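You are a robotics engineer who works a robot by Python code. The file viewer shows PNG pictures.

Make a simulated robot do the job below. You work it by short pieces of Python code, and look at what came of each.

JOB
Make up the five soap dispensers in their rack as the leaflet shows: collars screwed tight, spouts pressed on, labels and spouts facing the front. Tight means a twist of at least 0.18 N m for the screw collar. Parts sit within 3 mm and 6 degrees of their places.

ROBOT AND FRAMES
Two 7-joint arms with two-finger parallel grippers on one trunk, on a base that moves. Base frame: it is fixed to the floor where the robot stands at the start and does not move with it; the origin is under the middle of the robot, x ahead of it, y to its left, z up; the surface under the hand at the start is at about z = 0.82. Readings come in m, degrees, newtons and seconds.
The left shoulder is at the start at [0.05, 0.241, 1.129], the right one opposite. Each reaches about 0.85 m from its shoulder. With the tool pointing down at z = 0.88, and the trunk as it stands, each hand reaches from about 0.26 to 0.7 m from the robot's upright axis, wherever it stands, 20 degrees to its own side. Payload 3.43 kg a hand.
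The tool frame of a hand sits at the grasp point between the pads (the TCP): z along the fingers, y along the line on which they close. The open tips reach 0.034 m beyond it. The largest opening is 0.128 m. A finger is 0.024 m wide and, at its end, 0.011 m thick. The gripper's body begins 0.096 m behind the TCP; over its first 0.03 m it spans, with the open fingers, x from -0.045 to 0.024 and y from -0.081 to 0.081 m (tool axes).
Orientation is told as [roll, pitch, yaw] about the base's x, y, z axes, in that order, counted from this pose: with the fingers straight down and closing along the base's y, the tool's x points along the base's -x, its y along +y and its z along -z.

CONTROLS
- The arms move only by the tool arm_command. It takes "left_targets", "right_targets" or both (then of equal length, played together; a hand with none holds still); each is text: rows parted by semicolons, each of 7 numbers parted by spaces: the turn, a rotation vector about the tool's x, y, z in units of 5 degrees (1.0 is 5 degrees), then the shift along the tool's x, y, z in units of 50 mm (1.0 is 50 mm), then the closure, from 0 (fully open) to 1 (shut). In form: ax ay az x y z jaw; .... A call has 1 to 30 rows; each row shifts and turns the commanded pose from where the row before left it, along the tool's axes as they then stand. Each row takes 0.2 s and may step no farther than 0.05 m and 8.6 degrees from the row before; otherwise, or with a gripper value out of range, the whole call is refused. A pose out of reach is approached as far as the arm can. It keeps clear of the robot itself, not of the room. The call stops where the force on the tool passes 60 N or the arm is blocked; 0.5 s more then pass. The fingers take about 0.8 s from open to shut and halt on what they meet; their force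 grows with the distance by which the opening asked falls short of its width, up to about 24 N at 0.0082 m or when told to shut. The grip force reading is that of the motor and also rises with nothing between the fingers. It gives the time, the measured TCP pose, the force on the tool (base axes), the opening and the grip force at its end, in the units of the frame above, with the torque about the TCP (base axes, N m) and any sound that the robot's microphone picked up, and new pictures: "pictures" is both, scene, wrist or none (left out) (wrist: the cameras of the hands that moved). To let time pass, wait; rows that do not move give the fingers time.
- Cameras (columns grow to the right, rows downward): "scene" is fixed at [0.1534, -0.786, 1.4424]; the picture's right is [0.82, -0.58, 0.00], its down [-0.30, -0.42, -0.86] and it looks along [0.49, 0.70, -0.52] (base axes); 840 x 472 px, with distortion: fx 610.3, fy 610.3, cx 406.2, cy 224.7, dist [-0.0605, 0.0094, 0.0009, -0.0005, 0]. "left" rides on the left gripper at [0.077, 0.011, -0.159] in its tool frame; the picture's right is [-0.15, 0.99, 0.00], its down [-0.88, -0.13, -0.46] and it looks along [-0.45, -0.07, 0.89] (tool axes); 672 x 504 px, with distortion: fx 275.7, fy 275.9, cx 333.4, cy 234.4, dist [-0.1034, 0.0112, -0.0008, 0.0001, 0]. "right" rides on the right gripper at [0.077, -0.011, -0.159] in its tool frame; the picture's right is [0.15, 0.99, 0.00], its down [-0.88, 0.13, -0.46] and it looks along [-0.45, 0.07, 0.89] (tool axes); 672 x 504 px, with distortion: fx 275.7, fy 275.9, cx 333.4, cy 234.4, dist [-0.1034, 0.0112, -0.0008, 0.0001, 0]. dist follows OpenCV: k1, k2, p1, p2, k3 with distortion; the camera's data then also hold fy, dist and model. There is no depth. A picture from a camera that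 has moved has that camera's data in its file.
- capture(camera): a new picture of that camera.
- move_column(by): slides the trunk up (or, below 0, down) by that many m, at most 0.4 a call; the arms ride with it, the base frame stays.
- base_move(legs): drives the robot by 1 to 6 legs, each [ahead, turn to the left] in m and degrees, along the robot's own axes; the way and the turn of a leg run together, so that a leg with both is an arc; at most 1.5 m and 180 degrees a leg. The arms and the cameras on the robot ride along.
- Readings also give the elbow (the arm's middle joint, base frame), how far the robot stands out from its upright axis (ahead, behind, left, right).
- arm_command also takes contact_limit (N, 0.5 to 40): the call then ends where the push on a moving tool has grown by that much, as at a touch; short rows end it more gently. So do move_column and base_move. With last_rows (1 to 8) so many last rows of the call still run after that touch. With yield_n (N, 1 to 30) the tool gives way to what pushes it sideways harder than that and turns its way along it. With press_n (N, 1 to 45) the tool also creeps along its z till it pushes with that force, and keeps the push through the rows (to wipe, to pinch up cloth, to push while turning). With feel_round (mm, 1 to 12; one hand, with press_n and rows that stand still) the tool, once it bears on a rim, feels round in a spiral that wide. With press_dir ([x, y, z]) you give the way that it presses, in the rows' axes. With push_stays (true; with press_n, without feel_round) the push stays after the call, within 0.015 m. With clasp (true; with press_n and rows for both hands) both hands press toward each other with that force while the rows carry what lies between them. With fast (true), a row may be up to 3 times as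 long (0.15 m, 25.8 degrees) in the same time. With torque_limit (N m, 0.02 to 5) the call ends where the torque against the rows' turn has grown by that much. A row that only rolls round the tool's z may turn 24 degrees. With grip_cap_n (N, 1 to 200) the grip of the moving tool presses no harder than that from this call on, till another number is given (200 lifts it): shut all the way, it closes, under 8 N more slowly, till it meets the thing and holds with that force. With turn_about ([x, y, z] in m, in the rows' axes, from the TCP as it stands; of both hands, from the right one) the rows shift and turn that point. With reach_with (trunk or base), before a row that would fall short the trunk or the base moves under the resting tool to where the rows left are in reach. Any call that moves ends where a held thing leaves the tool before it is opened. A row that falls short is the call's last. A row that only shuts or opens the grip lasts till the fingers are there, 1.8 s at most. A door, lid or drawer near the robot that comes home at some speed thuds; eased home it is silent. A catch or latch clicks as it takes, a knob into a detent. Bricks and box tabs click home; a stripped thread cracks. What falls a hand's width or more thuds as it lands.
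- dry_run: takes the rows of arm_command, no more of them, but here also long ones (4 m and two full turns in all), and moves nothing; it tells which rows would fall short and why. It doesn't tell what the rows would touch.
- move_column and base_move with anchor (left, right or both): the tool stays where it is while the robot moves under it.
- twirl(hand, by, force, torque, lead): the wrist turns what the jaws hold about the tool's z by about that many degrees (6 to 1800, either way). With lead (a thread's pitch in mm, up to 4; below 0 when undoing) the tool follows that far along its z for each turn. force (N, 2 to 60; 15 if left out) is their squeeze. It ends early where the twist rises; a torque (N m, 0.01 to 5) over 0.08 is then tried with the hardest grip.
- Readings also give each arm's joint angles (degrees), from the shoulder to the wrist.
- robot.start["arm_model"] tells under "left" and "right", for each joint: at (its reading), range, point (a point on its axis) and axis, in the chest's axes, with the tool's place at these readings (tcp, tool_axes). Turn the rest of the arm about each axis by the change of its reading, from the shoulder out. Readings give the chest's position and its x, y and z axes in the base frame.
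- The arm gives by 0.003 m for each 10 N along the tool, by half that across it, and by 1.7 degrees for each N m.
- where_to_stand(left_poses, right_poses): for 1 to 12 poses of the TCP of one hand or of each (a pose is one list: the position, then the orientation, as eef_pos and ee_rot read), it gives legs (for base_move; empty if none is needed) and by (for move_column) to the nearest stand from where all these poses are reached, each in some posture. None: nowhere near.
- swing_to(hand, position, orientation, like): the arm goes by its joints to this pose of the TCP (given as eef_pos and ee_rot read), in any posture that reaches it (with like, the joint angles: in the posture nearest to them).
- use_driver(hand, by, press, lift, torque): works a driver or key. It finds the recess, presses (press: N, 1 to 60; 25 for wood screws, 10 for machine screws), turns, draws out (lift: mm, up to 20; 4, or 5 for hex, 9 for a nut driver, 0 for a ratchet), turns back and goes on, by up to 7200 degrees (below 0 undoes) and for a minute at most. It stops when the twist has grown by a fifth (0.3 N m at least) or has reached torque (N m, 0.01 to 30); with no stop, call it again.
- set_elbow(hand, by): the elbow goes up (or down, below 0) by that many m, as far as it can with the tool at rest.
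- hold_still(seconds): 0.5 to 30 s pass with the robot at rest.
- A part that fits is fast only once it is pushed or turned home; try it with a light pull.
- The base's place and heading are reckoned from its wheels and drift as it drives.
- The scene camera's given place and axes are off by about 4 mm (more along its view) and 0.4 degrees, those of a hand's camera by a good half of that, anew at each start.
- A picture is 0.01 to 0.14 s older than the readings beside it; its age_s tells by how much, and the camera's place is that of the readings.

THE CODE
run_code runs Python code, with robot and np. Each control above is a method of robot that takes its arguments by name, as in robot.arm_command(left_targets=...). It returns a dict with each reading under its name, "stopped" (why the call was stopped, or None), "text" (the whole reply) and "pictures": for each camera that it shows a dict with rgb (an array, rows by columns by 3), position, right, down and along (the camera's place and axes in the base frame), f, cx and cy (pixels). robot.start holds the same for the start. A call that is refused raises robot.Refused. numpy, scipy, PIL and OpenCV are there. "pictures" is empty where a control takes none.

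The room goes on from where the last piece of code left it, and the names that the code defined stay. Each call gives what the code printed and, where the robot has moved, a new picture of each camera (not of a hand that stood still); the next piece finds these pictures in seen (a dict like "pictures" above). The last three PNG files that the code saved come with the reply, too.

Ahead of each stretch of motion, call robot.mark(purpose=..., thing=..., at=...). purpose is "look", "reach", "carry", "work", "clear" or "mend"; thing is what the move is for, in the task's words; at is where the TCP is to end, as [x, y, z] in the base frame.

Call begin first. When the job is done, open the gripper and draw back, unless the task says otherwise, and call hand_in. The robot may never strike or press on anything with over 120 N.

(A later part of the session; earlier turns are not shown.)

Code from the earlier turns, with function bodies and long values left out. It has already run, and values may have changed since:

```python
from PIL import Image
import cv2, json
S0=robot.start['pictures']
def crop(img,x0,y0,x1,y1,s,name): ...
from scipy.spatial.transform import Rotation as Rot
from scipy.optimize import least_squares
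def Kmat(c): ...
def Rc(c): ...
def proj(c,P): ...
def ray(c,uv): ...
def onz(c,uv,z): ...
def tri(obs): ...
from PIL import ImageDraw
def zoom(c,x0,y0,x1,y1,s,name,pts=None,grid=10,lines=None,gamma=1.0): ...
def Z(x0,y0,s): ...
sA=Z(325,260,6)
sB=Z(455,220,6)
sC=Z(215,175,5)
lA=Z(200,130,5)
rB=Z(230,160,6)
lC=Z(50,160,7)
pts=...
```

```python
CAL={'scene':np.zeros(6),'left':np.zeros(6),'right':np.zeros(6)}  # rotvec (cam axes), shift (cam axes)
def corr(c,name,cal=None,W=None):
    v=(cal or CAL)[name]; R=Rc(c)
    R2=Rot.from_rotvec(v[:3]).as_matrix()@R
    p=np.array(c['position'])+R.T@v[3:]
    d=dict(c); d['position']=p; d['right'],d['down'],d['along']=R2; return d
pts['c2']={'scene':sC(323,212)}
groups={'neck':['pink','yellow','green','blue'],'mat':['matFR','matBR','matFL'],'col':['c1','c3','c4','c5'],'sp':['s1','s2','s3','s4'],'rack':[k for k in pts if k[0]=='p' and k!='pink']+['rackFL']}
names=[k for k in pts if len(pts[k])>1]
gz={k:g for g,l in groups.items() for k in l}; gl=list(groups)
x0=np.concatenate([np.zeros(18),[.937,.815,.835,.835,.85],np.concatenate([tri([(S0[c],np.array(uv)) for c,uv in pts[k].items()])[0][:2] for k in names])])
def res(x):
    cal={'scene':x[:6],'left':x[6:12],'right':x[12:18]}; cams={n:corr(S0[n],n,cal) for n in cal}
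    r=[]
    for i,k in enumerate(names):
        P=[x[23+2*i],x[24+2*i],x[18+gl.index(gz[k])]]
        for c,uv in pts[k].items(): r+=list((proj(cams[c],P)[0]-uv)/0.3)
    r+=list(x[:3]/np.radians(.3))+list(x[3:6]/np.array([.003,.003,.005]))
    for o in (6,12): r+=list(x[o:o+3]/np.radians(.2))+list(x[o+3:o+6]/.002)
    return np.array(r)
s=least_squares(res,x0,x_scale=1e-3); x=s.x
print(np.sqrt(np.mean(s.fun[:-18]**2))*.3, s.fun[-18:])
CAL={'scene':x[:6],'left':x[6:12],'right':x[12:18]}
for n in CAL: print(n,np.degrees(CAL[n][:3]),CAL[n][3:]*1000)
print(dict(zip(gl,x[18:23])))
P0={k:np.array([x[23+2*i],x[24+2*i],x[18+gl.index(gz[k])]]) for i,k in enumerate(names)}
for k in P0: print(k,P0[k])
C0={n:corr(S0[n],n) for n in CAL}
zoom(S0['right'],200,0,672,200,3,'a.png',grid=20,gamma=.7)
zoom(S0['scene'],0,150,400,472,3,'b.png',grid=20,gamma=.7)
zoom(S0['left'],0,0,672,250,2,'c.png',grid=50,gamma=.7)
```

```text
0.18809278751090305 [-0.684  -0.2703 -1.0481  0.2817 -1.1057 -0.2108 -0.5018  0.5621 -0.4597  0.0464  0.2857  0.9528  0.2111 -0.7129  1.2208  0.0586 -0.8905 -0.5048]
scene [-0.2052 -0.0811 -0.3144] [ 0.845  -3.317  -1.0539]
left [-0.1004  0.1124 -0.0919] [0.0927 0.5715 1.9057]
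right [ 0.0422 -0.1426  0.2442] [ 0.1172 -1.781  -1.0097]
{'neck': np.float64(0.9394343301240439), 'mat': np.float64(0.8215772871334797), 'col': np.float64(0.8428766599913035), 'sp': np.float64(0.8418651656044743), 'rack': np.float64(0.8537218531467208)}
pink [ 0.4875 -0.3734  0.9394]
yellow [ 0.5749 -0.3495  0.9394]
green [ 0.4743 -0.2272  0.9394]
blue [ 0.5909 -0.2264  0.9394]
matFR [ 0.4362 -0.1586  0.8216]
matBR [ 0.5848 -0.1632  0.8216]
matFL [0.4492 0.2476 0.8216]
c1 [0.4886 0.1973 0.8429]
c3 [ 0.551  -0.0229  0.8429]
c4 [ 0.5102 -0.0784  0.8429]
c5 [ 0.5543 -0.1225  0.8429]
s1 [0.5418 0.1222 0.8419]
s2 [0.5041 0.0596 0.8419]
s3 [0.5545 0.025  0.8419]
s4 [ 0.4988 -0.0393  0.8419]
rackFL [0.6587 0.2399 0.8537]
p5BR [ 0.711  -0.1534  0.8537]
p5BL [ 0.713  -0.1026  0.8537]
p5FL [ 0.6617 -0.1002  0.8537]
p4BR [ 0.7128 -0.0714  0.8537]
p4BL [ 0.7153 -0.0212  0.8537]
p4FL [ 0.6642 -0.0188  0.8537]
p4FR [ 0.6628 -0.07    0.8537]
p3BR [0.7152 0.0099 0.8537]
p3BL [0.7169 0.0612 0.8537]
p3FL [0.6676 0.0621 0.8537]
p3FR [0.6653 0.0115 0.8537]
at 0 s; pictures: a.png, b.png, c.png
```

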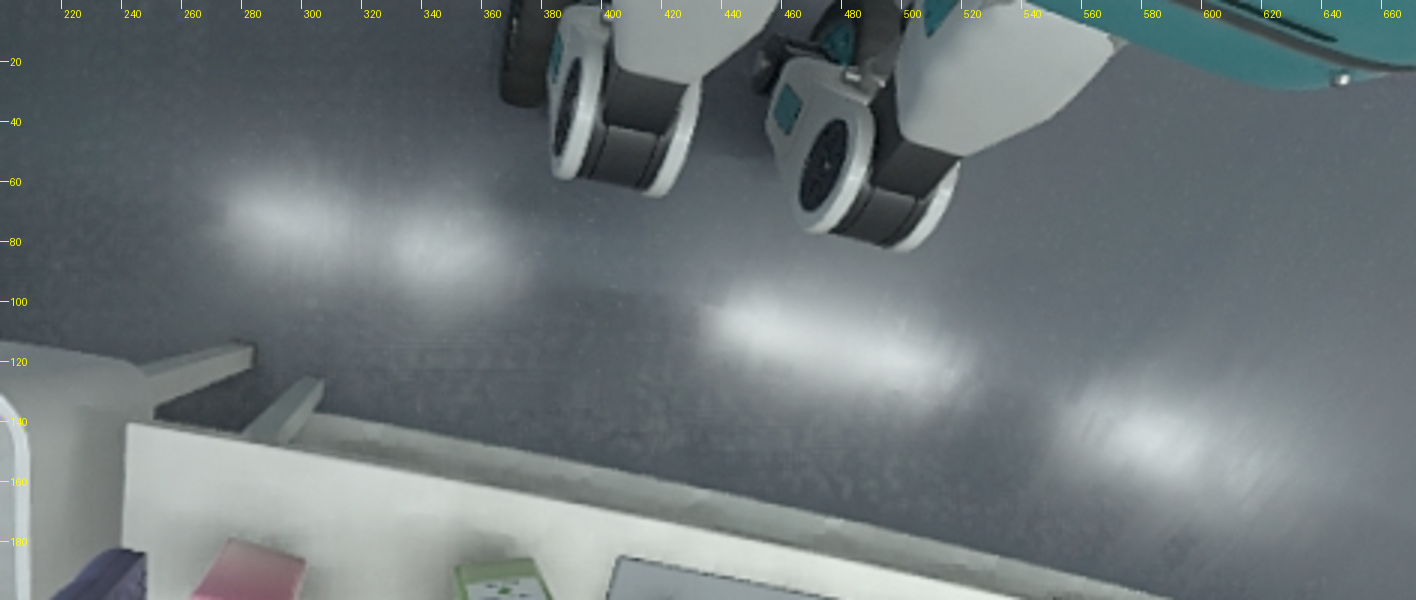

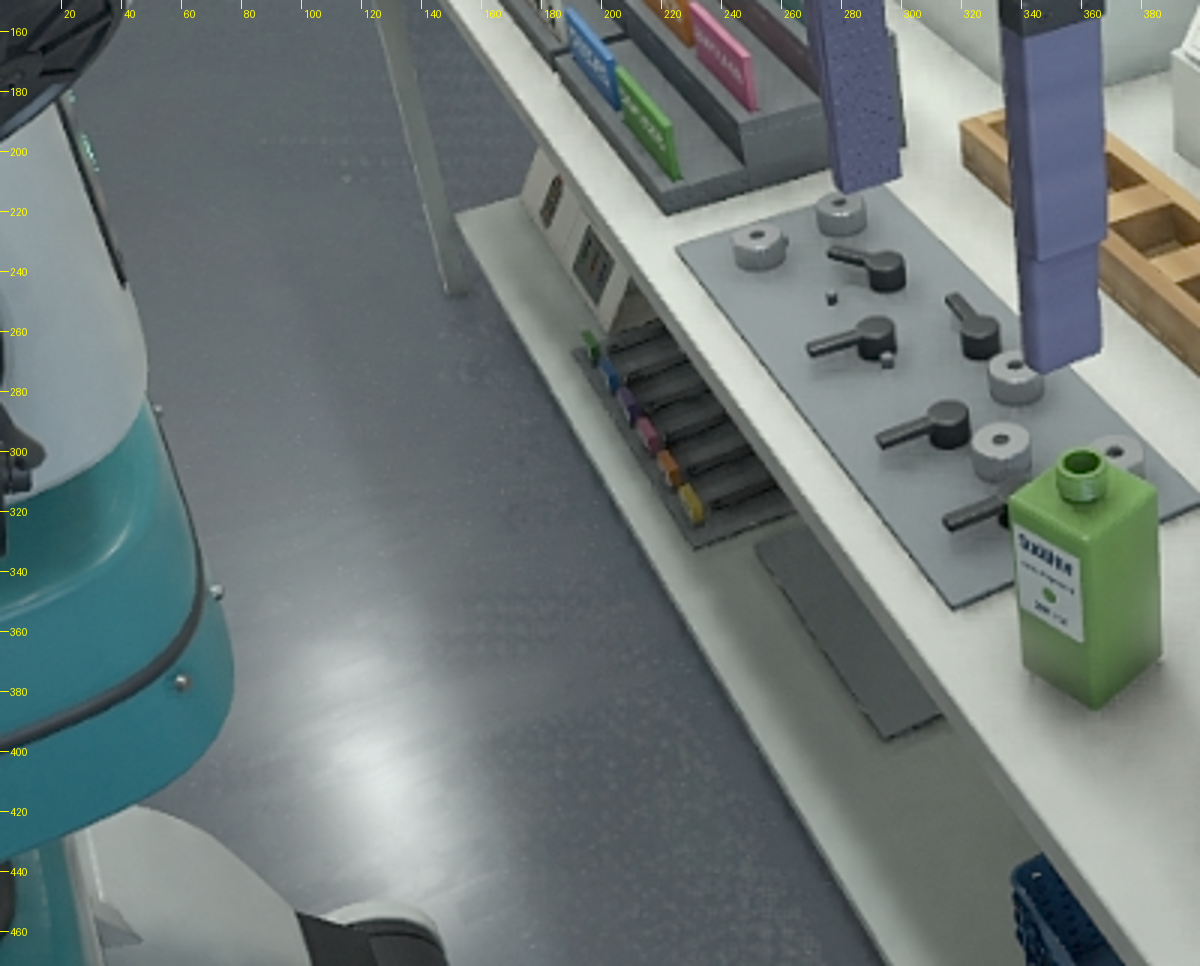

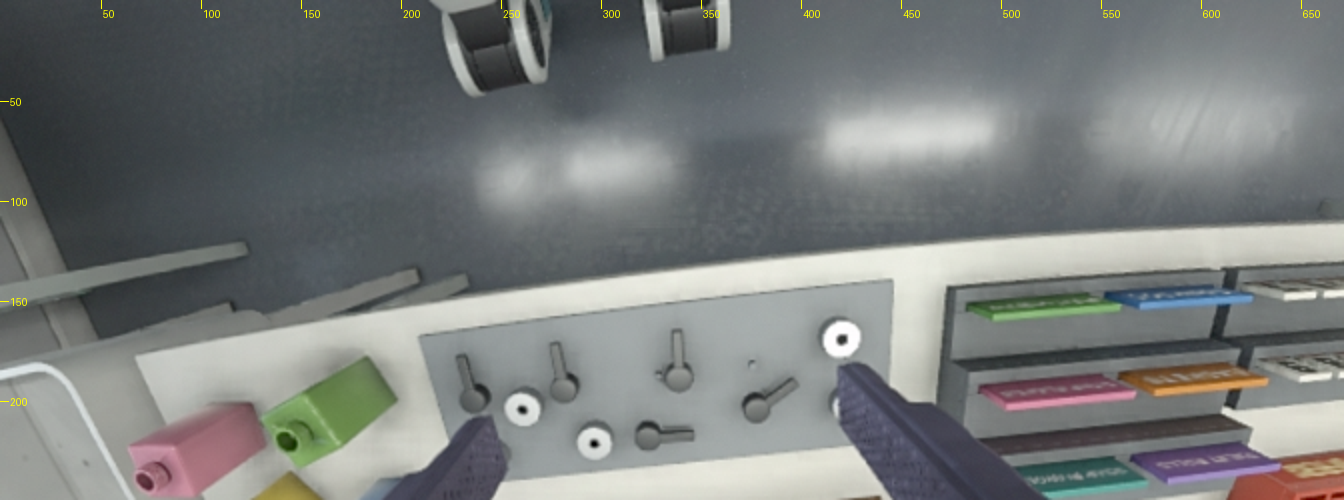

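```python
print('knee R',tri([(C0['left'],np.array([255,43.])),(C0['right'],np.array([411,63.]))]))
print('knee L',tri([(C0['left'],np.array([345,28.])),(C0['right'],np.array([487,80.]))]))
print('table corner',tri([(C0['left'],np.array([67,177.5])),(C0['right'],np.array([241,141.]))]))
for uv in [(300,139.5),(500,115),(650,110)]: print('edge',onz(C0['left'],uv,.82))
for uv in [(151,10/3+150),(380,468)]: print('edge',onz(C0['scene'],uv,.82))
# shelf edge: plane intersection
def plane(c,a,b):
    n=np.cross(ray(c,a),ray(c,b)); return n,n@c['position']
n,d=plane(C0['scene'],(152,222),(295,471))
for uv in [(330,141),(500,176)]:
    r=ray(C0['right'],uv); p=C0['right']['position']; print('shelf',p+r*(d-n@p)/(n@r))
# trunk front
print('torso',onz(C0['scene'],(78,375),.8),onz(C0['scene'],(78,375),.9),tri([(C0['scene'],np.array([72.5,346.7])),(C0['right'],np.array([647,26.]))]))
# purple, pumps
print('purple neck',onz(C0['scene'],sB(1076,260),.9394))
for a in [(53,530),(157,495),(757,1125),(868,1058)]: print('stand foot',onz(C0['scene'],sB(*a),.8195))
for zt in (.91,.915,.92,.925,.93):
    print(zt,[onz(C0['scene'],sB(*a),zt) for a in [(67,158),(846,723),(962,659)]])
# riser
for a in [(880,125)]: print('riser foot',onz(C0['scene'],sC(*a),.8195))
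for a in [(670,420),(930,300)]: print('riser foot',onz(C0['scene'],sB(*a),.8195))
for zt in (.88,.89,.9): print(zt,onz(C0['scene'],sC(880,-15),zt),onz(C0['scene'],sB(510,275),zt),onz(C0['scene'],sB(1010,50),zt))
```

```text
knee R (array([ 0.1912, -0.1138,  0.4463]), [array([-0.1, -0.8]), array([-0.3,  0.7])])
knee L (array([0.188 , 0.1286, 0.4199]), [array([-0. , -1.6]), array([-0.6,  1.3])])
table corner (array([ 0.4034, -0.4611,  0.8129]), [array([0.1, 0.4]), array([ 0.1, -0.4])])
edge [0.4171 0.0075 0.82  ]
edge [0.421 0.34  0.82 ]
edge [0.4339 0.6405 0.82  ]
edge [0.4378 0.7266 0.82  ]
edge [ 0.4014 -0.38    0.82  ]
shelf [ 0.4955 -0.2989  0.0366]
shelf [0.4991 0.4615 0.1528]
torso [0.1303 0.0245 0.8   ] [ 0.134 -0.101  0.9  ] (array([0.1174, 0.144 , 0.8109]), [array([-19.4, -17.5]), array([-31. ,  10.5])])
purple neck [ 0.85   -0.3811  0.9394]
stand foot [ 0.6803 -0.2024  0.8195]
stand foot [ 0.7133 -0.2074  0.8195]
stand foot [ 0.672  -0.4569  0.8195]
stand foot [ 0.7079 -0.4585  0.8195]
0.91 [array([ 0.7094, -0.1671,  0.91  ]), array([ 0.7011, -0.4392,  0.91  ]), array([ 0.7388, -0.4406,  0.91  ])]
0.915 [array([ 0.7043, -0.1729,  0.915 ]), array([ 0.696 , -0.4424,  0.915 ]), array([ 0.7333, -0.4438,  0.915 ])]
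0.92 [array([ 0.6991, -0.1787,  0.92  ]), array([ 0.6909, -0.4456,  0.92  ]), array([ 0.7279, -0.4471,  0.92  ])]
0.925 [array([ 0.6939, -0.1845,  0.925 ]), array([ 0.6858, -0.4489,  0.925 ]), array([ 0.7224, -0.4503,  0.925 ])]
0.93 [array([ 0.6887, -0.1902,  0.93  ]), array([ 0.6807, -0.4521,  0.93  ]), array([ 0.717 , -0.4535,  0.93  ])]
riser foot [0.7906 0.1712 0.8195]
riser foot [ 0.8537 -0.2671  0.8195]
riser foot [ 0.9615 -0.2726  0.8195]
0.88 [0.7984 0.1808 0.88  ] [ 0.8003 -0.2473  0.88  ] [ 1.0083 -0.2525  0.88  ]
0.89 [0.787  0.1637 0.89  ] [ 0.7888 -0.2568  0.89  ] [ 0.9932 -0.2619  0.89  ]
0.9 [0.7756 0.1466 0.9   ] [ 0.7774 -0.2663  0.9   ] [ 0.9781 -0.2714  0.9   ]
at 0 s; pictures: none, as the robot has not moved
```

```python
ZT=0.8195
def sq(cx,cy,a,w,z):
    u=np.array([np.cos(a),np.sin(a),0]); v=np.array([-u[1],u[0],0]); c=np.array([cx,cy,z])
    return np.array([c+w/2*(u*i+v*j) for i,j in [(1,1),(-1,1),(-1,-1),(1,-1)]])
def circ(p,r,n=32):
    t=np.linspace(0,2*np.pi,n+1); return np.array(p)+r*np.stack([np.cos(t),np.sin(t),0*t],1)
# bottom edges
E={'pink':[('scene',sA(503,1000),sA(603,1152)),('scene',sA(615,1153),sA(805,1075)),('right',rB(283,116),rB(430,157)),('left',lC(531,289),lC(582,437))],
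'green':[('scene',sA(95,677),sA(235,762)),('scene',sA(248,760),sA(376,652)),('right',rB(732,172),rB(883,156)),('left',lC(936,125),lC(1044,277))],
'yellow':[('scene',sA(828,848),sA(950,892)),('scene',sA(960,885),sA(1025,762)),('left',lC(668,528),lC(790,638))],
'blue':[('scene',sA(497,445),sA(594,555)),('scene',sA(604,555),sA(755,487)),('right',rB(700,481),rB(830,508))],
'purple':[('scene',sB(965,693),sB(1095,706))]}
P0['purple']=onz(C0['scene'],sB(1076,260),.9394)
for k,l in E.items():
    for c,a,b in l:
        A=onz(C0[c],a,ZT);B=onz(C0[c],b,ZT); d=B-A; n=np.array([-d[1],d[0]])/np.linalg.norm(d[:2])
        print(k,c,'ang',round(np.degrees(np.arctan2(d[1],d[0]))%90,1),'len',round(np.linalg.norm(d),4),'half',round(abs(n@(A-P0[k])[:2]),4))
FL=[sB(195,183),sB(327,274),sB(471,378),sB(627,486),sB(797,607)]
TP=[sB(200,88),sB(336,181),sB(481,279),sB(642,388),sB(816,505)]
TB=[sB(169,521),sB(293,626),sB(427,738),sB(573,853),sB(726,979)]
def zat(c,uv,xy):
    d=ray(c,uv); t=(np.array(xy[:2])-c['position'][:2])@d[:2]/(d[:2]@d[:2]); P=c['position']+t*d; return P[2],np.linalg.norm(P[:2]-xy[:2])
for f,t,b in zip(FL,TP,TB):
    p=onz(C0['scene'],f,.941); print(p,zat(C0['scene'],t,p),zat(C0['scene'],b,p))
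for uv,b in zip([rB(140,755),rB(283,755),rB(418,775),rB(557,797)],TB[::-1]): print(tri([(C0['right'],np.array(uv)),(C0['scene'],np.array(b))]))
print('flange d',np.linalg.norm(onz(C0['scene'],sB(742,607),.941)-onz(C0['scene'],sB(853,607),.941)),'stem d',np.linalg.norm(onz(C0['scene'],sB(797,505),.968)-onz(C0['scene'],sB(835,505),.968)))
print('neck od',np.linalg.norm(onz(C0['scene'],sA(609,622),.939)-onz(C0['scene'],sA(724,622),.939)),'id',np.linalg.norm(onz(C0['scene'],sA(623,620),.939)-onz(C0['scene'],sA(709,620),.939)))
print('shoulder',zat(C0['scene'],sA(666,680),P0['pink']))
print('collar d',np.linalg.norm(onz(C0['left'],lA(1056,198),.843)-onz(C0['left'],lA(1152,198),.843)),np.linalg.norm(onz(C0['left'],lA(1090,198),.843)-onz(C0['left'],lA(1119,198),.843)))
print('spout d',np.linalg.norm(onz(C0['left'],lA(662,298),.843)-onz(C0['left'],lA(733,298),.843)),onz(C0['left'],lA(692,175),.84))
```

```text
pink scene ang 81.9 len 0.0448 half 0.0245
pink scene ang 80.5 len 0.0451 half 0.0241
pink right ang 82.1 len 0.0459 half 0.0231
pink left ang 82.4 len 0.0446 half 0.0225
green scene ang 16.4 len 0.0444 half 0.0249
green scene ang 15.2 len 0.0453 half 0.024
green right ang 15.2 len 0.0463 half 0.0226
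green left ang 17.7 len 0.0462 half 0.022
yellow scene ang 27.9 len 0.0293 half 0.0237
yellow scene ang 27.4 len 0.0416 half 0.0246
yellow left ang 28.8 len 0.0457 half 0.0224
blue scene ang 84.9 len 0.0474 half 0.0234
blue scene ang 87.0 len 0.046 half 0.024
blue right ang 85.5 len 0.0454 half 0.0236
purple scene ang 44.9 len 0.0326 half 0.0233
[ 0.6959 -0.2305  0.941 ] (np.float64(0.9689758827764084), np.float64(0.0005635981089731002)) (np.float64(0.8334850036569492), np.float64(9.016273973203892e-05))
[ 0.695  -0.2791  0.941 ] (np.float64(0.9678308339989163), np.float64(9.558845983155594e-05)) (np.float64(0.8310927027153663), np.float64(0.0005272779693361533))
[ 0.6928 -0.3295  0.941 ] (np.float64(0.9687917125310144), np.float64(0.0006115325793705799)) (np.float64(0.8308325353633188), np.float64(0.0007237916041246618))
[ 0.6918 -0.3787  0.941 ] (np.float64(0.9679974153106095), np.float64(0.00014402643274026632)) (np.float64(0.8308710652372968), np.float64(0.0012661003466816775))
[ 0.69   -0.4288  0.941 ] (np.float64(0.9684645866324151), np.float64(0.00019304692991524975)) (np.float64(0.8311888564901063), np.float64(0.0006145501791162181))
(array([ 0.6953, -0.4283,  0.8318]), [array([ 0.4, -1.9]), array([ 1.9, -2.3])])
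(array([ 0.6948, -0.378 ,  0.8283]), [array([ 0., -0.]), array([ 0., -0.])])
(array([ 0.6952, -0.3286,  0.829 ]), [array([ 0. , -0.1]), array([ 0.1, -0.2])])
(array([ 0.6979, -0.2773,  0.8286]), [array([ 0. , -0.1]), array([ 0.1, -0.1])])
flange d 0.023824046989883142 stem d 0.008017951450103939
neck od 0.02248605304423643 id 0.016826521986132936
shoulder (np.float64(0.9228962074993327), np.float64(0.0003462575752620384))
collar d 0.03222669427239822 0.00973462028006444
spout d 0.02389844962408112 [0.463  0.0637 0.84  ]
at 0 s; pictures: none, as the robot has not moved
```

```python
R0=np.diag([-1.,1,-1])
def Rrpy(rpy): return Rot.from_euler('xyz',rpy,degrees=True).as_matrix()@R0
def rpyR(R): return Rot.from_matrix(R@R0.T).as_euler('xyz',degrees=True)
def Ryt(yaw,tilt=0):  # tilt>0: fingers lean along heading 'yaw' (away from the camera side)
    return Rrpy([0,-tilt,yaw])
def Rz(d): return Rot.from_euler('z',d,degrees=True).as_matrix()
ST=dict(robot.start)
def pose(h,st=None):
    st=st or ST; return np.array(st[h+'_eef_pos'],float),Rrpy(st[h+'_ee_rot'])
def rows_from(p,R,seq):
    out=[]
    for q,Q,j in seq:
        rv=Rot.from_matrix(R.T@Q).as_rotvec(degrees=True)/5; sh=R.T@(np.array(q)-p)/.05
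        out.append(' '.join('%.5f'%v for v in list(rv)+list(sh)+[j])); p,R=np.array(q,float),Q
    return '; '.join(out)
print(Ryt(0,20)[:,2])
RA=-1.8
ur=Rz(RA)@np.array([0,1.,0])
pc3=np.mean([P0[k] for k in ['p3BR','p3BL','p3FL','p3FR']],0)
POCK={i:pc3+ur*0.0815*(3-i) for i in range(1,6)}
print(POCK)
RP=[(list(P0['pink'][:2])+[.93],[0,0,82]),(list(POCK[1][:2])+[.99],[0,0,0]),(list(P0['green'][:2])+[.93],[0,0,16]),(list(P0['purple'][:2])+[.93],[0,0,-45]),(list(POCK[1][:2])+[1.11],[0,0,30]),([.69,-.429,1.1],[0,0,0])]
RP=[[float(v) for v in a+b] for a,b in RP]
print(robot.where_to_stand(right_poses=RP))
p,R=pose('right')
print(robot.dry_run(right_targets=rows_from(p,R,[([.5,-.3,1.0],Ryt(0),0),([.69,0.2,1.0],Ryt(0),0)])))
```

```text
[ 0.342   0.     -0.9397]
{1: array([0.6964, 0.1991, 0.8537]), 2: array([0.6938, 0.1176, 0.8537]), 3: array([0.6913, 0.0362, 0.8537]), 4: array([ 0.6887, -0.0453,  0.8537]), 5: array([ 0.6862, -0.1268,  0.8537])}
{'stopped': None, 'text': 'legs: None\nby: None', 'legs': None, 'by': None, 'pictures': {}}
{'stopped': None, 'text': 'right hand would fall short: row 2 (row 2: joint 1, 2 at its end (1 is at the shoulder); short by 0.434 m and 0.0 degrees; no clear posture reaches the last pose from here; with reach_with the robot looks for a place from which the rows are in reach)', 'right hand would fall short': 'row 2 (row 2: joint 1, 2 at its end (1 is at the shoulder); short by 0.434 m and 0.0 degrees; no clear posture reaches the last pose from here; with reach_with the robot looks for a place from which the rows are in reach)', 'pictures': {}}
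at 0 s; pictures: scene
```

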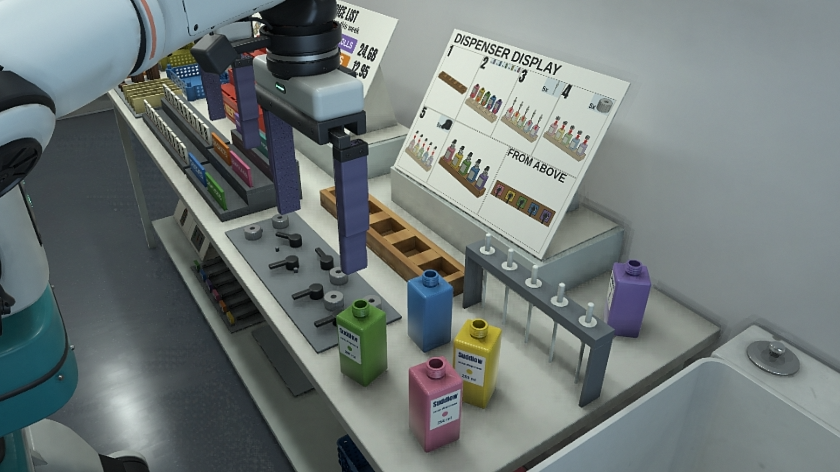

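```python
AM=robot.start['arm_model']
def rodr(a,t):
    K=np.array([[0,-a[2],a[1]],[a[2],0,-a[0]],[-a[1],a[0],0]]); return np.eye(3)+np.sin(t)*K+(1-np.cos(t))*K@K
MD={h:dict(at=np.array(AM[h]['at']),rg=np.array(AM[h]['range']),pt=np.array(AM[h]['point']),ax=np.array([np.array(a)/np.linalg.norm(a) for a in AM[h]['axis']]),tcp=np.array(AM[h]['tcp']),R=np.array(AM[h]['tool_axes']).T) for h in AM}
def fk(h,q):
    m=MD[h]; R=np.eye(3); t=np.zeros(3); P=[];A=[]
    for i in range(7):
        P.append(R@m['pt'][i]+t); A.append(R@m['ax'][i])
        Ri=rodr(m['ax'][i],np.radians(q[i]-m['at'][i])); t=t+R@(m['pt'][i]-Ri@m['pt'][i]); R=R@Ri
    return R@m['tcp']+t,R@m['R'],np.array(P),np.array(A)
def ik(h,p,R,q0,it=100,marg=3):
    m=MD[h]; q=np.array(q0,float); lo=m['rg'][:,0]+marg; hi=m['rg'][:,1]-marg
    for k in range(it):
        pp,RR,P,A=fk(h,q)
        e=np.r_[p-pp,0.3*Rot.from_matrix(R@RR.T).as_rotvec()]
        if np.linalg.norm(e)<2e-4: return q,True
        J=np.r_[np.cross(A,pp-P).T,0.3*A.T]
        for _ in range(3):
            dq=J.T@np.linalg.solve(J@J.T+1e-4*np.eye(6),e)
            blk=((q<=lo+1e-6)&(dq<0))|((q>=hi-1e-6)&(dq>0))
            if not blk.any(): break
            J[:,blk]=0
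        dq=np.degrees(dq); dq*=min(1,15/(np.abs(dq).max()+1e-9)); q=np.clip(q+dq,lo,hi)
    return q,False
def tochest(p,R,B):  # B=(x,y,heading,chest z)
    Q=Rz(B[2]); return Q.T@(np.array(p)-[B[0],B[1],B[3]]),Q.T@R
rng=np.random.default_rng(0)
def sols(h,p,R,B,n=25):
    pc,Rch=tochest(p,R,B); out=[]; m=MD[h]
    for k in range(n):
        q0=rng.uniform(m['rg'][:,0],m['rg'][:,1]); q0[0]=rng.uniform(30,150); q0[1]=rng.uniform(0,70)
        q,ok=ik(h,pc,Rch,q0,60)
        if ok:
            mg=np.min(np.minimum(q-m['rg'][:,0],m['rg'][:,1]-q)); out.append((mg,q,fk(h,q)[2][3]))
    return sorted(out,key=lambda a:-a[0])
for h in MD:
    P=MD[h]['pt']; print(np.linalg.norm(P[3]-P[1]),np.linalg.norm(P[5]-P[3]))
B=(0.19,0.02,12,1.13)
for nm,p,R in [('p1',[.696,.199,.93],Ryt(0)),('p1t',[.696,.199,.93],Ryt(0,20)),('green',[.474,-.227,.93],Ryt(16)),('pink',[.4875,-.373,.93],Ryt(82)),('purple',[.85,-.381,.93],Ryt(-45)),('p3',[.69,.036,1.0],Ryt(0))]:
    print(nm)
    for s in sols('right',p,R,B)[:4]: print('  ',round(s[0]),np.round(s[1]),s[2])
```

```text
0.31063750578447547 0.30074121766063266
0.31061917197751976 0.30061611733238786
p1
   13 [ 97. -10. -96.  47. 100. -90.  69.] [ 0.3502 -0.1694  0.0344]
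   13 [ 98. -10. -98.  47. 102. -89.  68.] [ 0.3496 -0.1689  0.0388]
   13 [  89.  -10.  -78.   47.  -99.   98. -111.] [ 0.3518 -0.1677 -0.0023]
   13 [ 100.  -10. -103.   47.  -73.   86. -112.] [ 0.3477 -0.1673  0.049 ]
p1t
   19 [ 90.  -4. -85.  71.  68. -93.  86.] [ 0.3575 -0.1976  0.0002]
   18 [ 98.  -5. -97.  71.  81. -84.  88.] [ 0.3544 -0.1965  0.0429]
   18 [ 86.  -5. -80.  71.  62. -97.  84.] [ 0.3565 -0.1949 -0.0201]
   17 [  85.   -5.  -78.   71. -119.   98.  -96.] [ 0.356  -0.1941 -0.0247]
green
pink
   7 [ 157.    3.  124.  137. -147.  -32. -154.] [ 0.1791 -0.2741  0.2806]
   7 [ 66. 122. -66. 137. 101. -83. -53.] [-0.0816 -0.514   0.0689]
   7 [ 85. 119. -78. 137.  97. -93. -51.] [-0.0807 -0.5225  0.0161]
   7 [ 108.  118.  -93.  137.   93. -104.  -50.] [-0.0708 -0.5246 -0.0394]
purple
   26 [ 101.   48. -108.   39.  -77.   89. -133.] [ 0.2703 -0.4572  0.0358]
   25 [ 105.   46. -122.   39.  -67.   86. -134.] [ 0.2717 -0.4529  0.0499]
   25 [ 106.   46. -122.   39.  -67.   86. -134.] [ 0.2718 -0.4526  0.0508]
   24 [ 96.  10.  94.  39. -98. -91.   8.] [ 0.35   -0.3168  0.0281]
p3
   33 [ 120.   20. -113.   84.  -61.   82. -111.] [ 0.3133 -0.3275  0.1403]
   32 [ 118.   20. -111.   84.  -63.   83. -111.] [ 0.3159 -0.3301  0.1338]
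   31 [ 117.   21. -109.   84.  -64.   84. -110.] [ 0.3184 -0.3327  0.1268]
   27 [ 124.   18. -120.   84.  -55.   78. -114.] [ 0.3056 -0.318   0.1589]
at 0 s; pictures: none, as the robot has not moved
```

```python
B0=(0,0,0,1.1297)
q0=np.array(ST['right_joint angles'])
for s in sols('right',[.4743,-.2272,1.04],Ryt(16),B0,60):
    q=s[1]
    if q[5]>0 and q[2]<0:
        dev=[];tz=[]
        a=fk('right',q0)[0]; b=fk('right',q)[0]
        for t in np.linspace(0,1,21):
            pp,RR,P,A=fk('right',q0+(q-q0)*t); dev.append(np.linalg.norm(np.cross(pp-a,(b-a)/np.linalg.norm(b-a)))); tz.append(pp[2]+1.13)
        print(round(s[0]),np.round(q),s[2],'dev',round(max(dev),3),round(min(tz),3))
B=(0.187,0.051,18,1.19)
for nm,p,R in [('p1',[.696,.199,.925],Ryt(-92)),('p1h',[.696,.199,1.11],Ryt(0)),('pink',[.4875,-.373,.92],Ryt(-8)),('purple',[.85,-.381,.92],Ryt(-45)),('purpleH',[.84,-.36,1.07],Ryt(-45)),('c1',[.489,.197,.86],Ryt(0)),('s5',[.5,-.12,.86],Ryt(0)),('blue',[.591,-.226,.92],Ryt(-94)),('pump5',[.69,-.429,1.1],Ryt(-20)),('p5',[.686,-.127,1.0],Ryt(0))]:
    print(nm)
    for s in [s for s in sols('right',p,R,B,40) if s[1][5]>0 and s[1][2]<0][:3]: print('  ',round(s[0]),np.round(s[1]),s[2])
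print('pocket floor',zat(C0['scene'],sC(996,361),P0['p4BL']))
n,d=plane(C0['scene'],(152,221.5),(295,471))
for z in (0.1,.2,.3,.4): print(z,onz(C0['scene'],(152,221.5),z),onz(C0['scene'],(295,471),z),onz(C0['right'],(320,138.3),z),onz(C0['right'],(500,174),z))
```

```text
19 [ 118.   43. -103.   93.  -69.   96. -147.] [ 0.2638 -0.4386  0.1088] dev 0.167 1.007
18 [ 135.   37. -129.   93.  -55.   82. -154.] [ 0.24   -0.4134  0.1752] dev 0.151 1.011
14 [ 138.   35. -133.   93.  -52.   80. -156.] [ 0.2355 -0.4052  0.1876] dev 0.148 1.011
11 [ 140.   33. -136.   93.  -50.   78. -157.] [ 0.2332 -0.4005  0.1938] dev 0.146 1.01
10 [ 106.   44.  -85.   93.  -77.  105. -145.] [ 0.2785 -0.4409  0.0663] dev 0.175 1.004
7 [ 102.   43.  -80.   93.  -80.  108. -144.] [ 0.2835 -0.4394  0.0517] dev 0.178 1.003
5 [  98.   43.  -75.   93.  -82.  110. -144.] [ 0.2872 -0.4376  0.0406] dev 0.18 1.002
5 [  98.   43.  -75.   93.  -82.  110. -144.] [ 0.2874 -0.4374  0.04  ] dev 0.18 1.002
4 [ 144.   30. -143.   93.  -45.   75. -161.] [ 0.2262 -0.3837  0.2124] dev 0.139 1.007
3 [ 144.   29. -144.   93.  -44.   74. -162.] [ 0.2251 -0.3807  0.2153] dev 0.138 1.006
3 [  96.   42.  -72.   93.  -84.  112. -143.] [ 0.2899 -0.4358  0.0327] dev 0.181 1.002
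3 [  96.   42.  -72.   93.  -84.  112. -143.] [ 0.2899 -0.4357  0.0326] dev 0.181 1.002
p1
   28 [ 100.    5. -112.   67.  -72.   75.  -12.] [ 0.3572 -0.2517  0.0445]
   27 [ 102.    4. -116.   67.  -68.   72.  -13.] [ 0.3556 -0.247   0.055 ]
   19 [ 108.    0. -128.   67.  -55.   65.  -17.] [ 0.3483 -0.2271  0.0856]
p1h
   24 [ 117.    3. -108.   58.  -58.   91. -111.] [ 0.3284 -0.2391  0.1377]
   20 [ 126.   -2. -127.   58.  -40.   84. -118.] [ 0.3063 -0.2169  0.1738]
   11 [ 130.   -5. -136.   58.  -30.   81. -122.] [ 0.2949 -0.2016  0.187 ]
pink
   11 [  95.  133. -100.  133.  -97.   88. -153.] [-0.1452 -0.4821 -0.0189]
   11 [  65.  132.  -87.  133.  -89.   67. -152.] [-0.123  -0.4863  0.0806]
   11 [  72.  131.  -90.  133.  -91.   72. -152.] [-0.1306 -0.4866  0.0603]
purple
   31 [  89.   60.  -97.   42.  -84.   84. -136.] [ 0.2208 -0.5006 -0.0053]
   25 [ 100.   58. -122.   42.  -68.   78. -137.] [ 0.2264 -0.4961  0.0199]
   23 [ 100.   58. -124.   42.  -67.   78. -137.] [ 0.2269 -0.4956  0.0213]
purpleH
   20 [ 121.   57. -127.   45.  -72.   95. -133.] [ 0.2124 -0.4921  0.0847]
   19 [ 120.   57. -124.   45.  -74.   96. -133.] [ 0.2124 -0.4932  0.0811]
   18 [ 122.   57. -129.   45.  -70.   94. -133.] [ 0.2125 -0.4912  0.087 ]
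c1
   29 [  81.    6.  -99.  102. -101.   83.  -64.] [ 0.3561 -0.2513 -0.0519]
   28 [  85.    5. -102.  102.  -98.   79.  -63.] [ 0.3589 -0.2476 -0.0324]
   26 [  90.    3. -108.  102.  -94.   73.  -62.] [ 0.3606 -0.24   -0.004 ]
s5
blue
   13 [ 120.   95. -126.  131.  -96.   87.  -31.] [ 0.0467 -0.5514 -0.0154]
   13 [ 113.   95. -119.  131.  -96.   86.  -31.] [ 0.0471 -0.5516 -0.0117]
   13 [ 82.  94. -90. 131. -95.  84. -31.] [ 0.0486 -0.5518  0.0005]
pump5
   3 [  22.   95.   -1.   82.  -88.  112. -151.] [ 0.0581 -0.5499  0.0334]
p5
   25 [ 123.   63. -122.  110.  -77.   83. -120.] [ 0.1857 -0.5101  0.0759]
pocket floor (np.float64(0.829091359501024), np.float64(0.002558090105337054))
0.1 [0.5621 1.7188 0.1   ] [0.501 0.206 0.1  ] [ 0.4815 -0.3429  0.1   ] [0.4989 0.4931 0.1   ]
0.2 [0.5318 1.5327 0.2   ] [0.4753 0.1323 0.2   ] [ 0.4673 -0.3403  0.2   ] [0.4832 0.4264 0.2   ]
0.3 [0.5015 1.3466 0.3   ] [0.4496 0.0586 0.3   ] [ 0.4532 -0.3378  0.3   ] [0.4676 0.3596 0.3   ]
0.4 [0.4713 1.1605 0.4   ] [ 0.4238 -0.0151  0.4   ] [ 0.439  -0.3352  0.4   ] [0.452  0.2929 0.4   ]
at 0 s; pictures: none, as the robot has not moved
```

```python
pp,RR,P,A=fk('right',np.zeros(7)); print(pp,RR,P,A,sep='\n')
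pp,RR,P,A=fk('left',np.zeros(7)); print(pp,RR,P,A,sep='\n')
```

```text
[ 0.05   -0.2413 -0.8459]
[[-1.     -0.0001  0.0002]
 [-0.0001  1.     -0.0002]
 [-0.0002 -0.0002 -1.    ]]
[[ 0.05   -0.1768  0.    ]
 [ 0.05   -0.2412  0.    ]
 [ 0.05   -0.2412 -0.0929]
 [ 0.0701 -0.2413 -0.31  ]
 [ 0.0501 -0.2413 -0.4059]
 [ 0.0501 -0.2413 -0.6099]
 [ 0.05   -0.2413 -0.6649]]
[[ 0.     -1.      0.    ]
 [-1.      0.     -0.0001]
 [ 0.0001 -0.0001 -1.    ]
 [ 0.0001 -1.      0.0001]
 [ 0.0001 -0.0001 -1.    ]
 [ 0.0001 -1.      0.0001]
 [ 0.0002 -0.0002 -1.    ]]
[ 0.0501  0.2412 -0.8461]
[[-1.      0.0001 -0.    ]
 [ 0.0001  1.      0.0001]
 [ 0.      0.0001 -1.    ]]
[[ 0.05    0.1767  0.    ]
 [ 0.05    0.2411  0.    ]
 [ 0.05    0.2411 -0.093 ]
 [ 0.07    0.2412 -0.31  ]
 [ 0.05    0.2411 -0.406 ]
 [ 0.05    0.2411 -0.6101]
 [ 0.05    0.2411 -0.6651]]
[[ 0.     -1.      0.    ]
 [ 1.      0.     -0.    ]
 [ 0.0001 -0.      1.    ]
 [-0.     -1.     -0.    ]
 [-0.     -0.0001  1.    ]
 [-0.0001 -1.     -0.    ]
 [ 0.     -0.0001  1.    ]]
at 0 s; pictures: none, as the robot has not moved
```

```python
def Rax(a,t): return rodr(np.array(a,float),t)
_q4=np.radians(np.linspace(2,150,600))
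_w=np.array([np.array([.02,0,-.31])+Rax([0,-1,0],t)@np.array([-.02,0,-.30]) for t in _q4]); _d=np.linalg.norm(_w,axis=1)
_m=np.argmax(_d)
def aik(p,R,n=72):
    # right arm, chest frame; standard branch; returns q (n,7), elbows
    S=np.array([.05,-.2412,0]); W=p-R[:,2]*.236-S; d=np.linalg.norm(W)
    if d>_d[_m] or d<_d[-1]: return None,None
    t4=np.interp(-d,-_d[_m:],_q4[_m:]); w0=np.array([.02,0,-.31])+Rax([0,-1,0],t4)@np.array([-.02,0,-.30])
    a=W/d; b=w0/d; v=np.cross(b,a); Ra=Rot.from_rotvec(v/np.linalg.norm(v)*np.arccos(a@b))
    Rs=Rot.from_rotvec(np.outer(np.linspace(-np.pi,np.pi,n,endpoint=False),a))*Ra
    e=-Rs.as_euler('YXZ',degrees=True)
    Rw=(Rs*Rot.from_rotvec([0,-t4,0])).inv()*Rot.from_matrix(R@R0.T)
    f=Rw.as_euler('ZYZ',degrees=True); f=np.c_[-(f[:,0]+180),f[:,1],-(f[:,2]+180)]; f[:,[0,2]]=(f[:,[0,2]]+180)%360-180
    q=np.c_[e,np.full(n,np.degrees(t4)),f]; q[:,0]=(q[:,0]+90)%360-90
    return q,S+Rs.apply([.02,0,-.31])
pc,Rch=tochest([.696,.199,.925],Ryt(-92),B); q,e=aik(pc,Rch); print(q[10],fk('right',q[10])[0],pc,np.abs(fk('right',q[10])[1]-Rch).max())
RG=MD['right']['rg'].copy(); RG[1,1]=88; RG[3,0]=10
def best(p,R,B):
    q,e=aik(*tochest(p,R,B))
    if q is None: return -50,None,None
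    m=np.minimum(q-RG[:,0],RG[:,1]-q).min(1); m[e[:,2]+B[3]<1.08]=-40; i=np.argmax(m); return m[i],q[i],e[i]
KP={'pink':[([.4875,-.373,.92],Ryt(y)) for y in(-8,-98)],'pinkH':[([.4875,-.373,1.06],Ryt(y)) for y in(-8,-98)],'yellow':[([.575,-.35,.92],Ryt(y)) for y in (28,-62)],'green':[([.474,-.227,.92],Ryt(y)) for y in (16,-74)],
'blue':[([.591,-.226,.92],Ryt(-94))],'purple':[([.85,-.381,.92],Ryt(-45,t)) for t in (0,15,25,35)],'purpleH':[([.83,-.37,1.06],Ryt(-45,t)) for t in (0,15,25,35)],
'p1':[([.696,.199,.925],Ryt(y)) for y in (0,-92)],'p1H':[([.696,.199,1.11],Ryt(0,t)) for t in (0,20)],'pump5':[([.69,-.429,1.1],Ryt(-30,t)) for t in (0,20)],
'c1':[([.489,.197,.86],Ryt(0))],'s5':[([.5,-.12,.86],Ryt(0))],'s4':[([.499,-.04,.86],Ryt(0))],'p5':[([.686,-.127,1.0],Ryt(0))]}
out=[]
for sx in (.18,.2,.22,.24,.26):
  for sy in (-.22,-.19,-.16,-.13,-.10):
    for th in (-5,0,5,10,15):
      for cz in (1.07,1.13,1.19):
        o=Rz(th)@[.05,-.2412,0]; B=(sx-o[0],sy-o[1],th,cz)
        ms={k:max(best(p,R,B)[0] for p,R in v) for k,v in KP.items()}
        out.append((sorted(ms.values())[0],sorted(ms.values())[1],sx,sy,np.round(B,3),{k:int(v) for k,v in ms.items()}))
for o in sorted(out,key=lambda a:-a[0])[:8]: print(o)
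print()
for o in sorted(out,key=lambda a:-a[1])[:8]: print(o)
```

```text
[ 100.9781    4.7464 -114.5459   67.0633  -69.9594   73.2369  -13.0484] [ 0.5299 -0.0166 -0.2649] [ 0.5298 -0.0165 -0.265 ] 9.371719893579546e-05
(np.float64(16.090423580249208), np.float64(16.96090915606038), 0.2, -0.1, array([ 0.089,  0.12 , 15.   ,  1.19 ]), {'pink': 35, 'pinkH': 30, 'yellow': 31, 'green': 16, 'blue': 16, 'purple': 28, 'purpleH': 31, 'p1': 28, 'p1H': 33, 'pump5': 31, 'c1': 39, 's5': 18, 's4': 19, 'p5': 29})
(np.float64(14.79831479555736), np.float64(16.00094169379436), 0.2, -0.1, array([ 0.109,  0.129, 10.   ,  1.19 ]), {'pink': 31, 'pinkH': 27, 'yellow': 27, 'green': 14, 'blue': 16, 'purple': 28, 'purpleH': 35, 'p1': 23, 'p1H': 29, 'pump5': 31, 'c1': 35, 's5': 18, 's4': 19, 'p5': 28})
(np.float64(13.708763827596115), np.float64(14.239924302598904), 0.2, -0.1, array([ 0.109,  0.129, 10.   ,  1.13 ]), {'pink': 31, 'pinkH': 25, 'yellow': 27, 'green': 13, 'blue': 14, 'purple': 31, 'purpleH': 37, 'p1': 23, 'p1H': 26, 'pump5': 27, 'c1': 35, 's5': 14, 's4': 16, 'p5': 25})
(np.float64(13.669875849374222), np.float64(14.817689023644775), 0.2, -0.13, array([ 0.089,  0.09 , 15.   ,  1.19 ]), {'pink': 31, 'pinkH': 26, 'yellow': 27, 'green': 13, 'blue': 14, 'purple': 33, 'purpleH': 31, 'p1': 20, 'p1H': 28, 'pump5': 31, 'c1': 35, 's5': 18, 's4': 20, 'p5': 28})
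(np.float64(13.61373941149219), np.float64(15.651972967676855), 0.18, -0.1, array([ 0.089,  0.129, 10.   ,  1.13 ]), {'pink': 31, 'pinkH': 26, 'yellow': 28, 'green': 13, 'blue': 15, 'purple': 15, 'purpleH': 24, 'p1': 18, 'p1H': 25, 'pump5': 22, 'c1': 35, 's5': 17, 's4': 21, 'p5': 23})
(np.float64(13.366370096916285), np.float64(18.131742464586992), 0.2, -0.1, array([0.129, 0.136, 5.   , 1.19 ]), {'pink': 28, 'pinkH': 26, 'yellow': 24, 'green': 13, 'blue': 18, 'purple': 28, 'purpleH': 40, 'p1': 18, 'p1H': 26, 'pump5': 28, 'c1': 31, 's5': 18, 's4': 19, 'p5': 29})
(np.float64(13.255720043270884), np.float64(13.367680962381414), 0.2, -0.1, array([ 0.109,  0.129, 10.   ,  1.07 ]), {'pink': 29, 'pinkH': 23, 'yellow': 28, 'green': 13, 'blue': 13, 'purple': 30, 'purpleH': 27, 'p1': 21, 'p1H': 22, 'pump5': 21, 'c1': 35, 's5': 14, 's4': 16, 'p5': 21})
(np.float64(12.883904238594205), np.float64(14.182988207688679), 0.2, -0.13, array([ 0.089,  0.09 , 15.   ,  1.13 ]), {'pink': 31, 'pinkH': 23, 'yellow': 27, 'green': 12, 'blue': 14, 'purple': 35, 'purpleH': 34, 'p1': 20, 'p1H': 25, 'pump5': 27, 'c1': 35, 's5': 15, 's4': 18, 'p5': 25})

(np.float64(13.366370096916285), np.float64(18.131742464586992), 0.2, -0.1, array([0.129, 0.136, 5.   , 1.19 ]), {'pink': 28, 'pinkH': 26, 'yellow': 24, 'green': 13, 'blue': 18, 'purple': 28, 'purpleH': 40, 'p1': 18, 'p1H': 26, 'pump5': 28, 'c1': 31, 's5': 18, 's4': 19, 'p5': 29})
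(np.float64(16.090423580249208), np.float64(16.96090915606038), 0.2, -0.1, array([ 0.089,  0.12 , 15.   ,  1.19 ]), {'pink': 35, 'pinkH': 30, 'yellow': 31, 'green': 16, 'blue': 16, 'purple': 28, 'purpleH': 31, 'p1': 28, 'p1H': 33, 'pump5': 31, 'c1': 39, 's5': 18, 's4': 19, 'p5': 29})
(np.float64(8.911352121419604), np.float64(16.511212783703947), 0.18, -0.1, array([ 0.069,  0.12 , 15.   ,  1.19 ]), {'pink': 34, 'pinkH': 31, 'yellow': 32, 'green': 16, 'blue': 17, 'purple': 8, 'purpleH': 31, 'p1': 22, 'p1H': 32, 'pump5': 27, 'c1': 39, 's5': 18, 's4': 23, 'p5': 26})
(np.float64(14.79831479555736), np.float64(16.00094169379436), 0.2, -0.1, array([ 0.109,  0.129, 10.   ,  1.19 ]), {'pink': 31, 'pinkH': 27, 'yellow': 27, 'green': 14, 'blue': 16, 'purple': 28, 'purpleH': 35, 'p1': 23, 'p1H': 29, 'pump5': 31, 'c1': 35, 's5': 18, 's4': 19, 'p5': 28})
(np.float64(9.822183153550085), np.float64(15.919566067773133), 0.2, -0.1, array([ 0.089,  0.12 , 15.   ,  1.13 ]), {'pink': 35, 'pinkH': 27, 'yellow': 31, 'green': 15, 'blue': 17, 'purple': 31, 'purpleH': 33, 'p1': 27, 'p1H': 30, 'pump5': 27, 'c1': 38, 's5': 9, 's4': 16, 'p5': 23})
(np.float64(12.86798711973492), np.float64(15.83669827397948), 0.2, -0.13, array([ 0.109,  0.099, 10.   ,  1.19 ]), {'pink': 28, 'pinkH': 24, 'yellow': 23, 'green': 12, 'blue': 16, 'purple': 33, 'purpleH': 36, 'p1': 15, 'p1H': 25, 'pump5': 27, 'c1': 30, 's5': 18, 's4': 20, 'p5': 30})
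(np.float64(9.780835960050467), np.float64(15.80371144158778), 0.2, -0.1, array([0.129, 0.136, 5.   , 1.13 ]), {'pink': 27, 'pinkH': 23, 'yellow': 24, 'green': 9, 'blue': 17, 'purple': 31, 'purpleH': 37, 'p1': 18, 'p1H': 23, 'pump5': 27, 'c1': 31, 's5': 15, 's4': 16, 'p5': 26})
(np.float64(11.761213356468858), np.float64(15.651972967677121), 0.18, -0.1, array([ 0.069,  0.12 , 15.   ,  1.13 ]), {'pink': 34, 'pinkH': 28, 'yellow': 32, 'green': 16, 'blue': 18, 'purple': 15, 'purpleH': 24, 'p1': 22, 'p1H': 28, 'pump5': 22, 'c1': 38, 's5': 11, 's4': 21, 'p5': 23})
at 0 s; pictures: none, as the robot has not moved
```

```python
def upd(r):
    for k,v in r.items():
        if k not in('pictures','text'): ST[k]=v
    return r
robot.mark(purpose='reach',thing='stand at the rack, for the pink bottle',at=[0.553,-0.066,1.209])
r=upd(robot.base_move(legs=[[0,51],[0.16,0],[0,-36]])); print(r['text'])
if not r['stopped']:
    r=upd(robot.move_column(by=0.06)); print(r['text'])
```

```text
clock: 5.5
left_eef_pos: [0.5115, 0.2894, 1.1332]
left_ee_rot: [0.0, 0.1, 14.4]
left_wrist_force: [-0.2, 0.8, 1.4]
left_ft_torque: [0.01, 0.0, 0.02]
left_grip_width: 0.128
left_gripper_force: 0.0
left_joint angles: [117.8, 17.9, -84.1, 81.0, -65.1, 107.5, -111.6]
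left_elbow: [0.33, 0.5081, 1.2725]
right_eef_pos: [0.5524, -0.0734, 1.1472]
right_ee_rot: [-0.1, 0.0, 14.4]
right_wrist_force: [-0.4, -0.1, -0.2]
right_ft_torque: [0.0, -0.02, 0.01]
right_grip_width: 0.1281
right_gripper_force: 0.1
right_joint angles: [-14.5, 137.0, 34.7, 98.9, -43.4, 93.3, -148.8]
right_elbow: [0.3336, -0.2782, 1.3501]
trunk travel left (down, up): [-0.3, 0.101]
robot x, y, heading: [0.1032, 0.1218, 14.4]
stands out: [0.482, 0.28, 0.381, 0.519]
chest position: [0.1028, 0.1232, 1.1288]
chest axes: [[0.9691, 0.2467, -0.0001], [-0.2467, 0.9691, -0.0003], [0.0, 0.0003, 1.0]]
clock: 6.8
left_eef_pos: [0.511, 0.2884, 1.1919]
left_ee_rot: [0.0, 0.1, 14.4]
left_wrist_force: [0.4, -0.3, 0.4]
left_ft_torque: [-0.03, 0.03, -0.01]
left_grip_width: 0.128
left_gripper_force: 0.1
left_joint angles: [117.7, 18.0, -84.1, 81.1, -65.2, 107.4, -111.6]
left_elbow: [0.3308, 0.5082, 1.3303]
right_eef_pos: [0.552, -0.0743, 1.2074]
right_ee_rot: [0.0, 0.0, 14.2]
right_wrist_force: [0.2, 0.1, -0.8]
right_ft_torque: [0.01, 0.05, -0.03]
right_grip_width: 0.1281
right_gripper_force: 0.0
right_joint angles: [-14.6, 136.8, 34.7, 99.1, -43.5, 93.2, -148.7]
right_elbow: [0.3353, -0.2778, 1.4091]
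trunk travel left (down, up): [-0.36, 0.041]
robot x, y, heading: [0.1032, 0.1217, 14.4]
stands out: [0.482, 0.28, 0.381, 0.52]
chest position: [0.1026, 0.1233, 1.1896]
chest axes: [[0.9692, 0.2463, -0.0002], [-0.2463, 0.9692, 0.0001], [0.0002, 0.0, 1.0]]
at 7 s; pictures: scene, right, left
```

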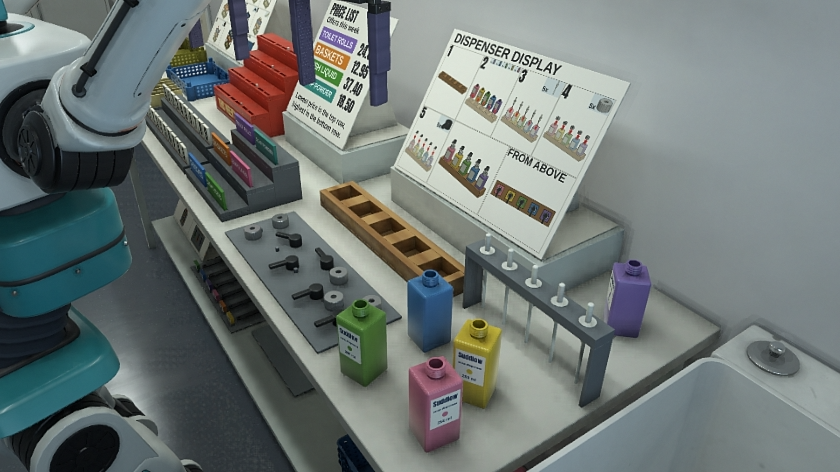

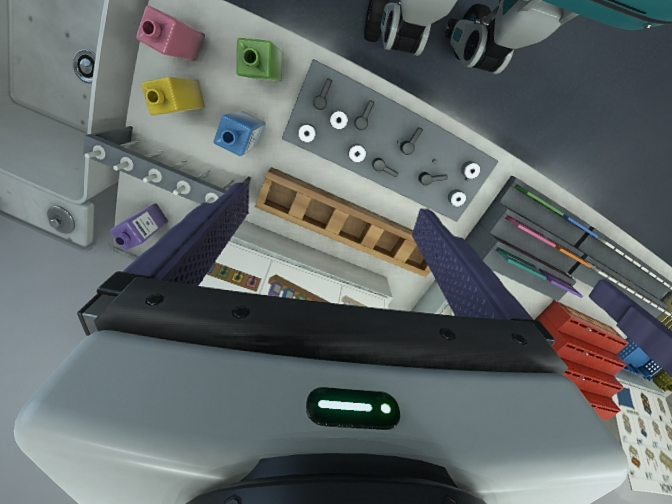

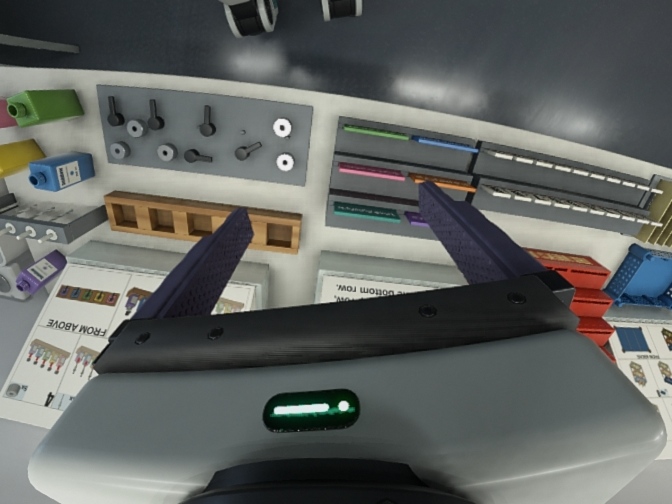

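```python
from scipy.ndimage import map_coordinates, gaussian_filter
V={}   # all views: id -> (camera name, picture dict, epoch)
for n in S0: V['0'+n]=(n,S0[n],0)
V['1right']=('right',seen['right'],1); V['1left']=('left',seen['left'],1); V['1scene']=('scene',seen['scene'],0)
print(seen['right']['position'],seen['right']['age_s'],seen['scene']['position'])
def edges(c,P,T,rng_=2.5,pol=0,chan=None,thr=4):
    # P model points, T tangents; returns found image points, normals, ok
    u=proj(c,P); t=proj(c,P+1e-4*T)-u; t/=np.linalg.norm(t,axis=1)[:,None]; n=np.c_[t[:,1],-t[:,0]]
    img=c['rgb'].astype(float); s=np.arange(-rng_-1,rng_+1.01,.125)
    prof=0
    for o in(-.5,0,.5):
        X=u[:,None,:]+s[None,:,None]*n[:,None,:]+o*t[:,None,:]
        prof=prof+np.stack([map_coordinates(img[...,k],[X[...,1],X[...,0]],order=3,prefilter=True,mode='nearest') for k in range(3)],-1)/3
    g=(prof[:,8:]-prof[:,:-8]); ss=s[4:-4]
    if pol==0: m=np.linalg.norm(g,axis=2)/1.73
    else: m=pol*(g@(np.array(chan) if chan is not None else np.ones(3)/3))
    m=m*np.exp(-.5*(ss/(1.5*rng_))**2)
    i=m.argmax(1); ok=(m.max(1)>thr)&(i>0)&(i<len(ss)-1)
    return u+ss[i][:,None]*n,n,ok,m.max(1)
def fit(c,model,x0,rngs=(3,1.5,1.2),pol=0,chan=None,prior=None,thr=4):
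    x=np.array(x0,float)
    for rg in rngs:
        P,T=model(x); e,n,ok,m=edges(c,P,T,rg,pol,chan,thr)
        def f(x):
            r=((proj(c,model(x)[0])-e)*n).sum(1)[ok]
            return np.r_[r,(x-x0)/np.array(prior)*.3] if prior is not None else r
        s=least_squares(f,x,loss='cauchy',f_scale=.4,x_scale=1e-3); x=s.x
    return x,np.median(np.abs(s.fun)),e[ok]
def m_circ(z,a0=0,a1=360,n=36):
    t=np.radians(np.linspace(a0,a1,n,endpoint=False))
    return lambda x:(np.c_[x[0]+x[2]*np.cos(t),x[1]+x[2]*np.sin(t),z+0*t],np.c_[-np.sin(t),np.cos(t),0*t])
def m_sq(z,sides=(0,1,2,3),n=9,fr=.75):
    def f(x):
        P=[];T=[]
        for k in sides:
            a=x[2]+k*np.pi/2; u=np.array([np.cos(a),np.sin(a),0]); v=np.array([-u[1],u[0],0])
            P.append(np.array([x[0],x[1],z])+u*x[3]/2+np.outer(np.linspace(-fr,fr,n)*x[3]/2,v)); T.append(np.tile(v,(n,1)))
        return np.vstack(P),np.vstack(T)
    return f
P0['c2']=onz(C0['scene'],pts['c2']['scene'],.8429)
for i,(f,t) in enumerate(zip(FL,TP)): P0['f%d'%(i+1)]=onz(C0['scene'],f,.941); P0['t%d'%(i+1)]=np.r_[P0['f%d'%(i+1)][:2],.9683]
for i in POCK: P0['k%d'%i]=POCK[i]
cR=corr(seen['right'],'right'); cL=corr(seen['left'],'left')
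allp=np.array(list(P0.values()))
zoom(cR,70,0,290,260,5,'a.png',pts=proj(cR,allp))
zoom(cR,240,50,510,290,5,'b.png',pts=proj(cR,allp))
zoom(cL,0,75,320,300,4,'c.png',pts=proj(cL,allp))
```

```text
[ 0.482  -0.1046  1.3661] 0.029 [ 0.1534 -0.786   1.4424]
at 7 s; pictures: a.png, b.png, c.png
```

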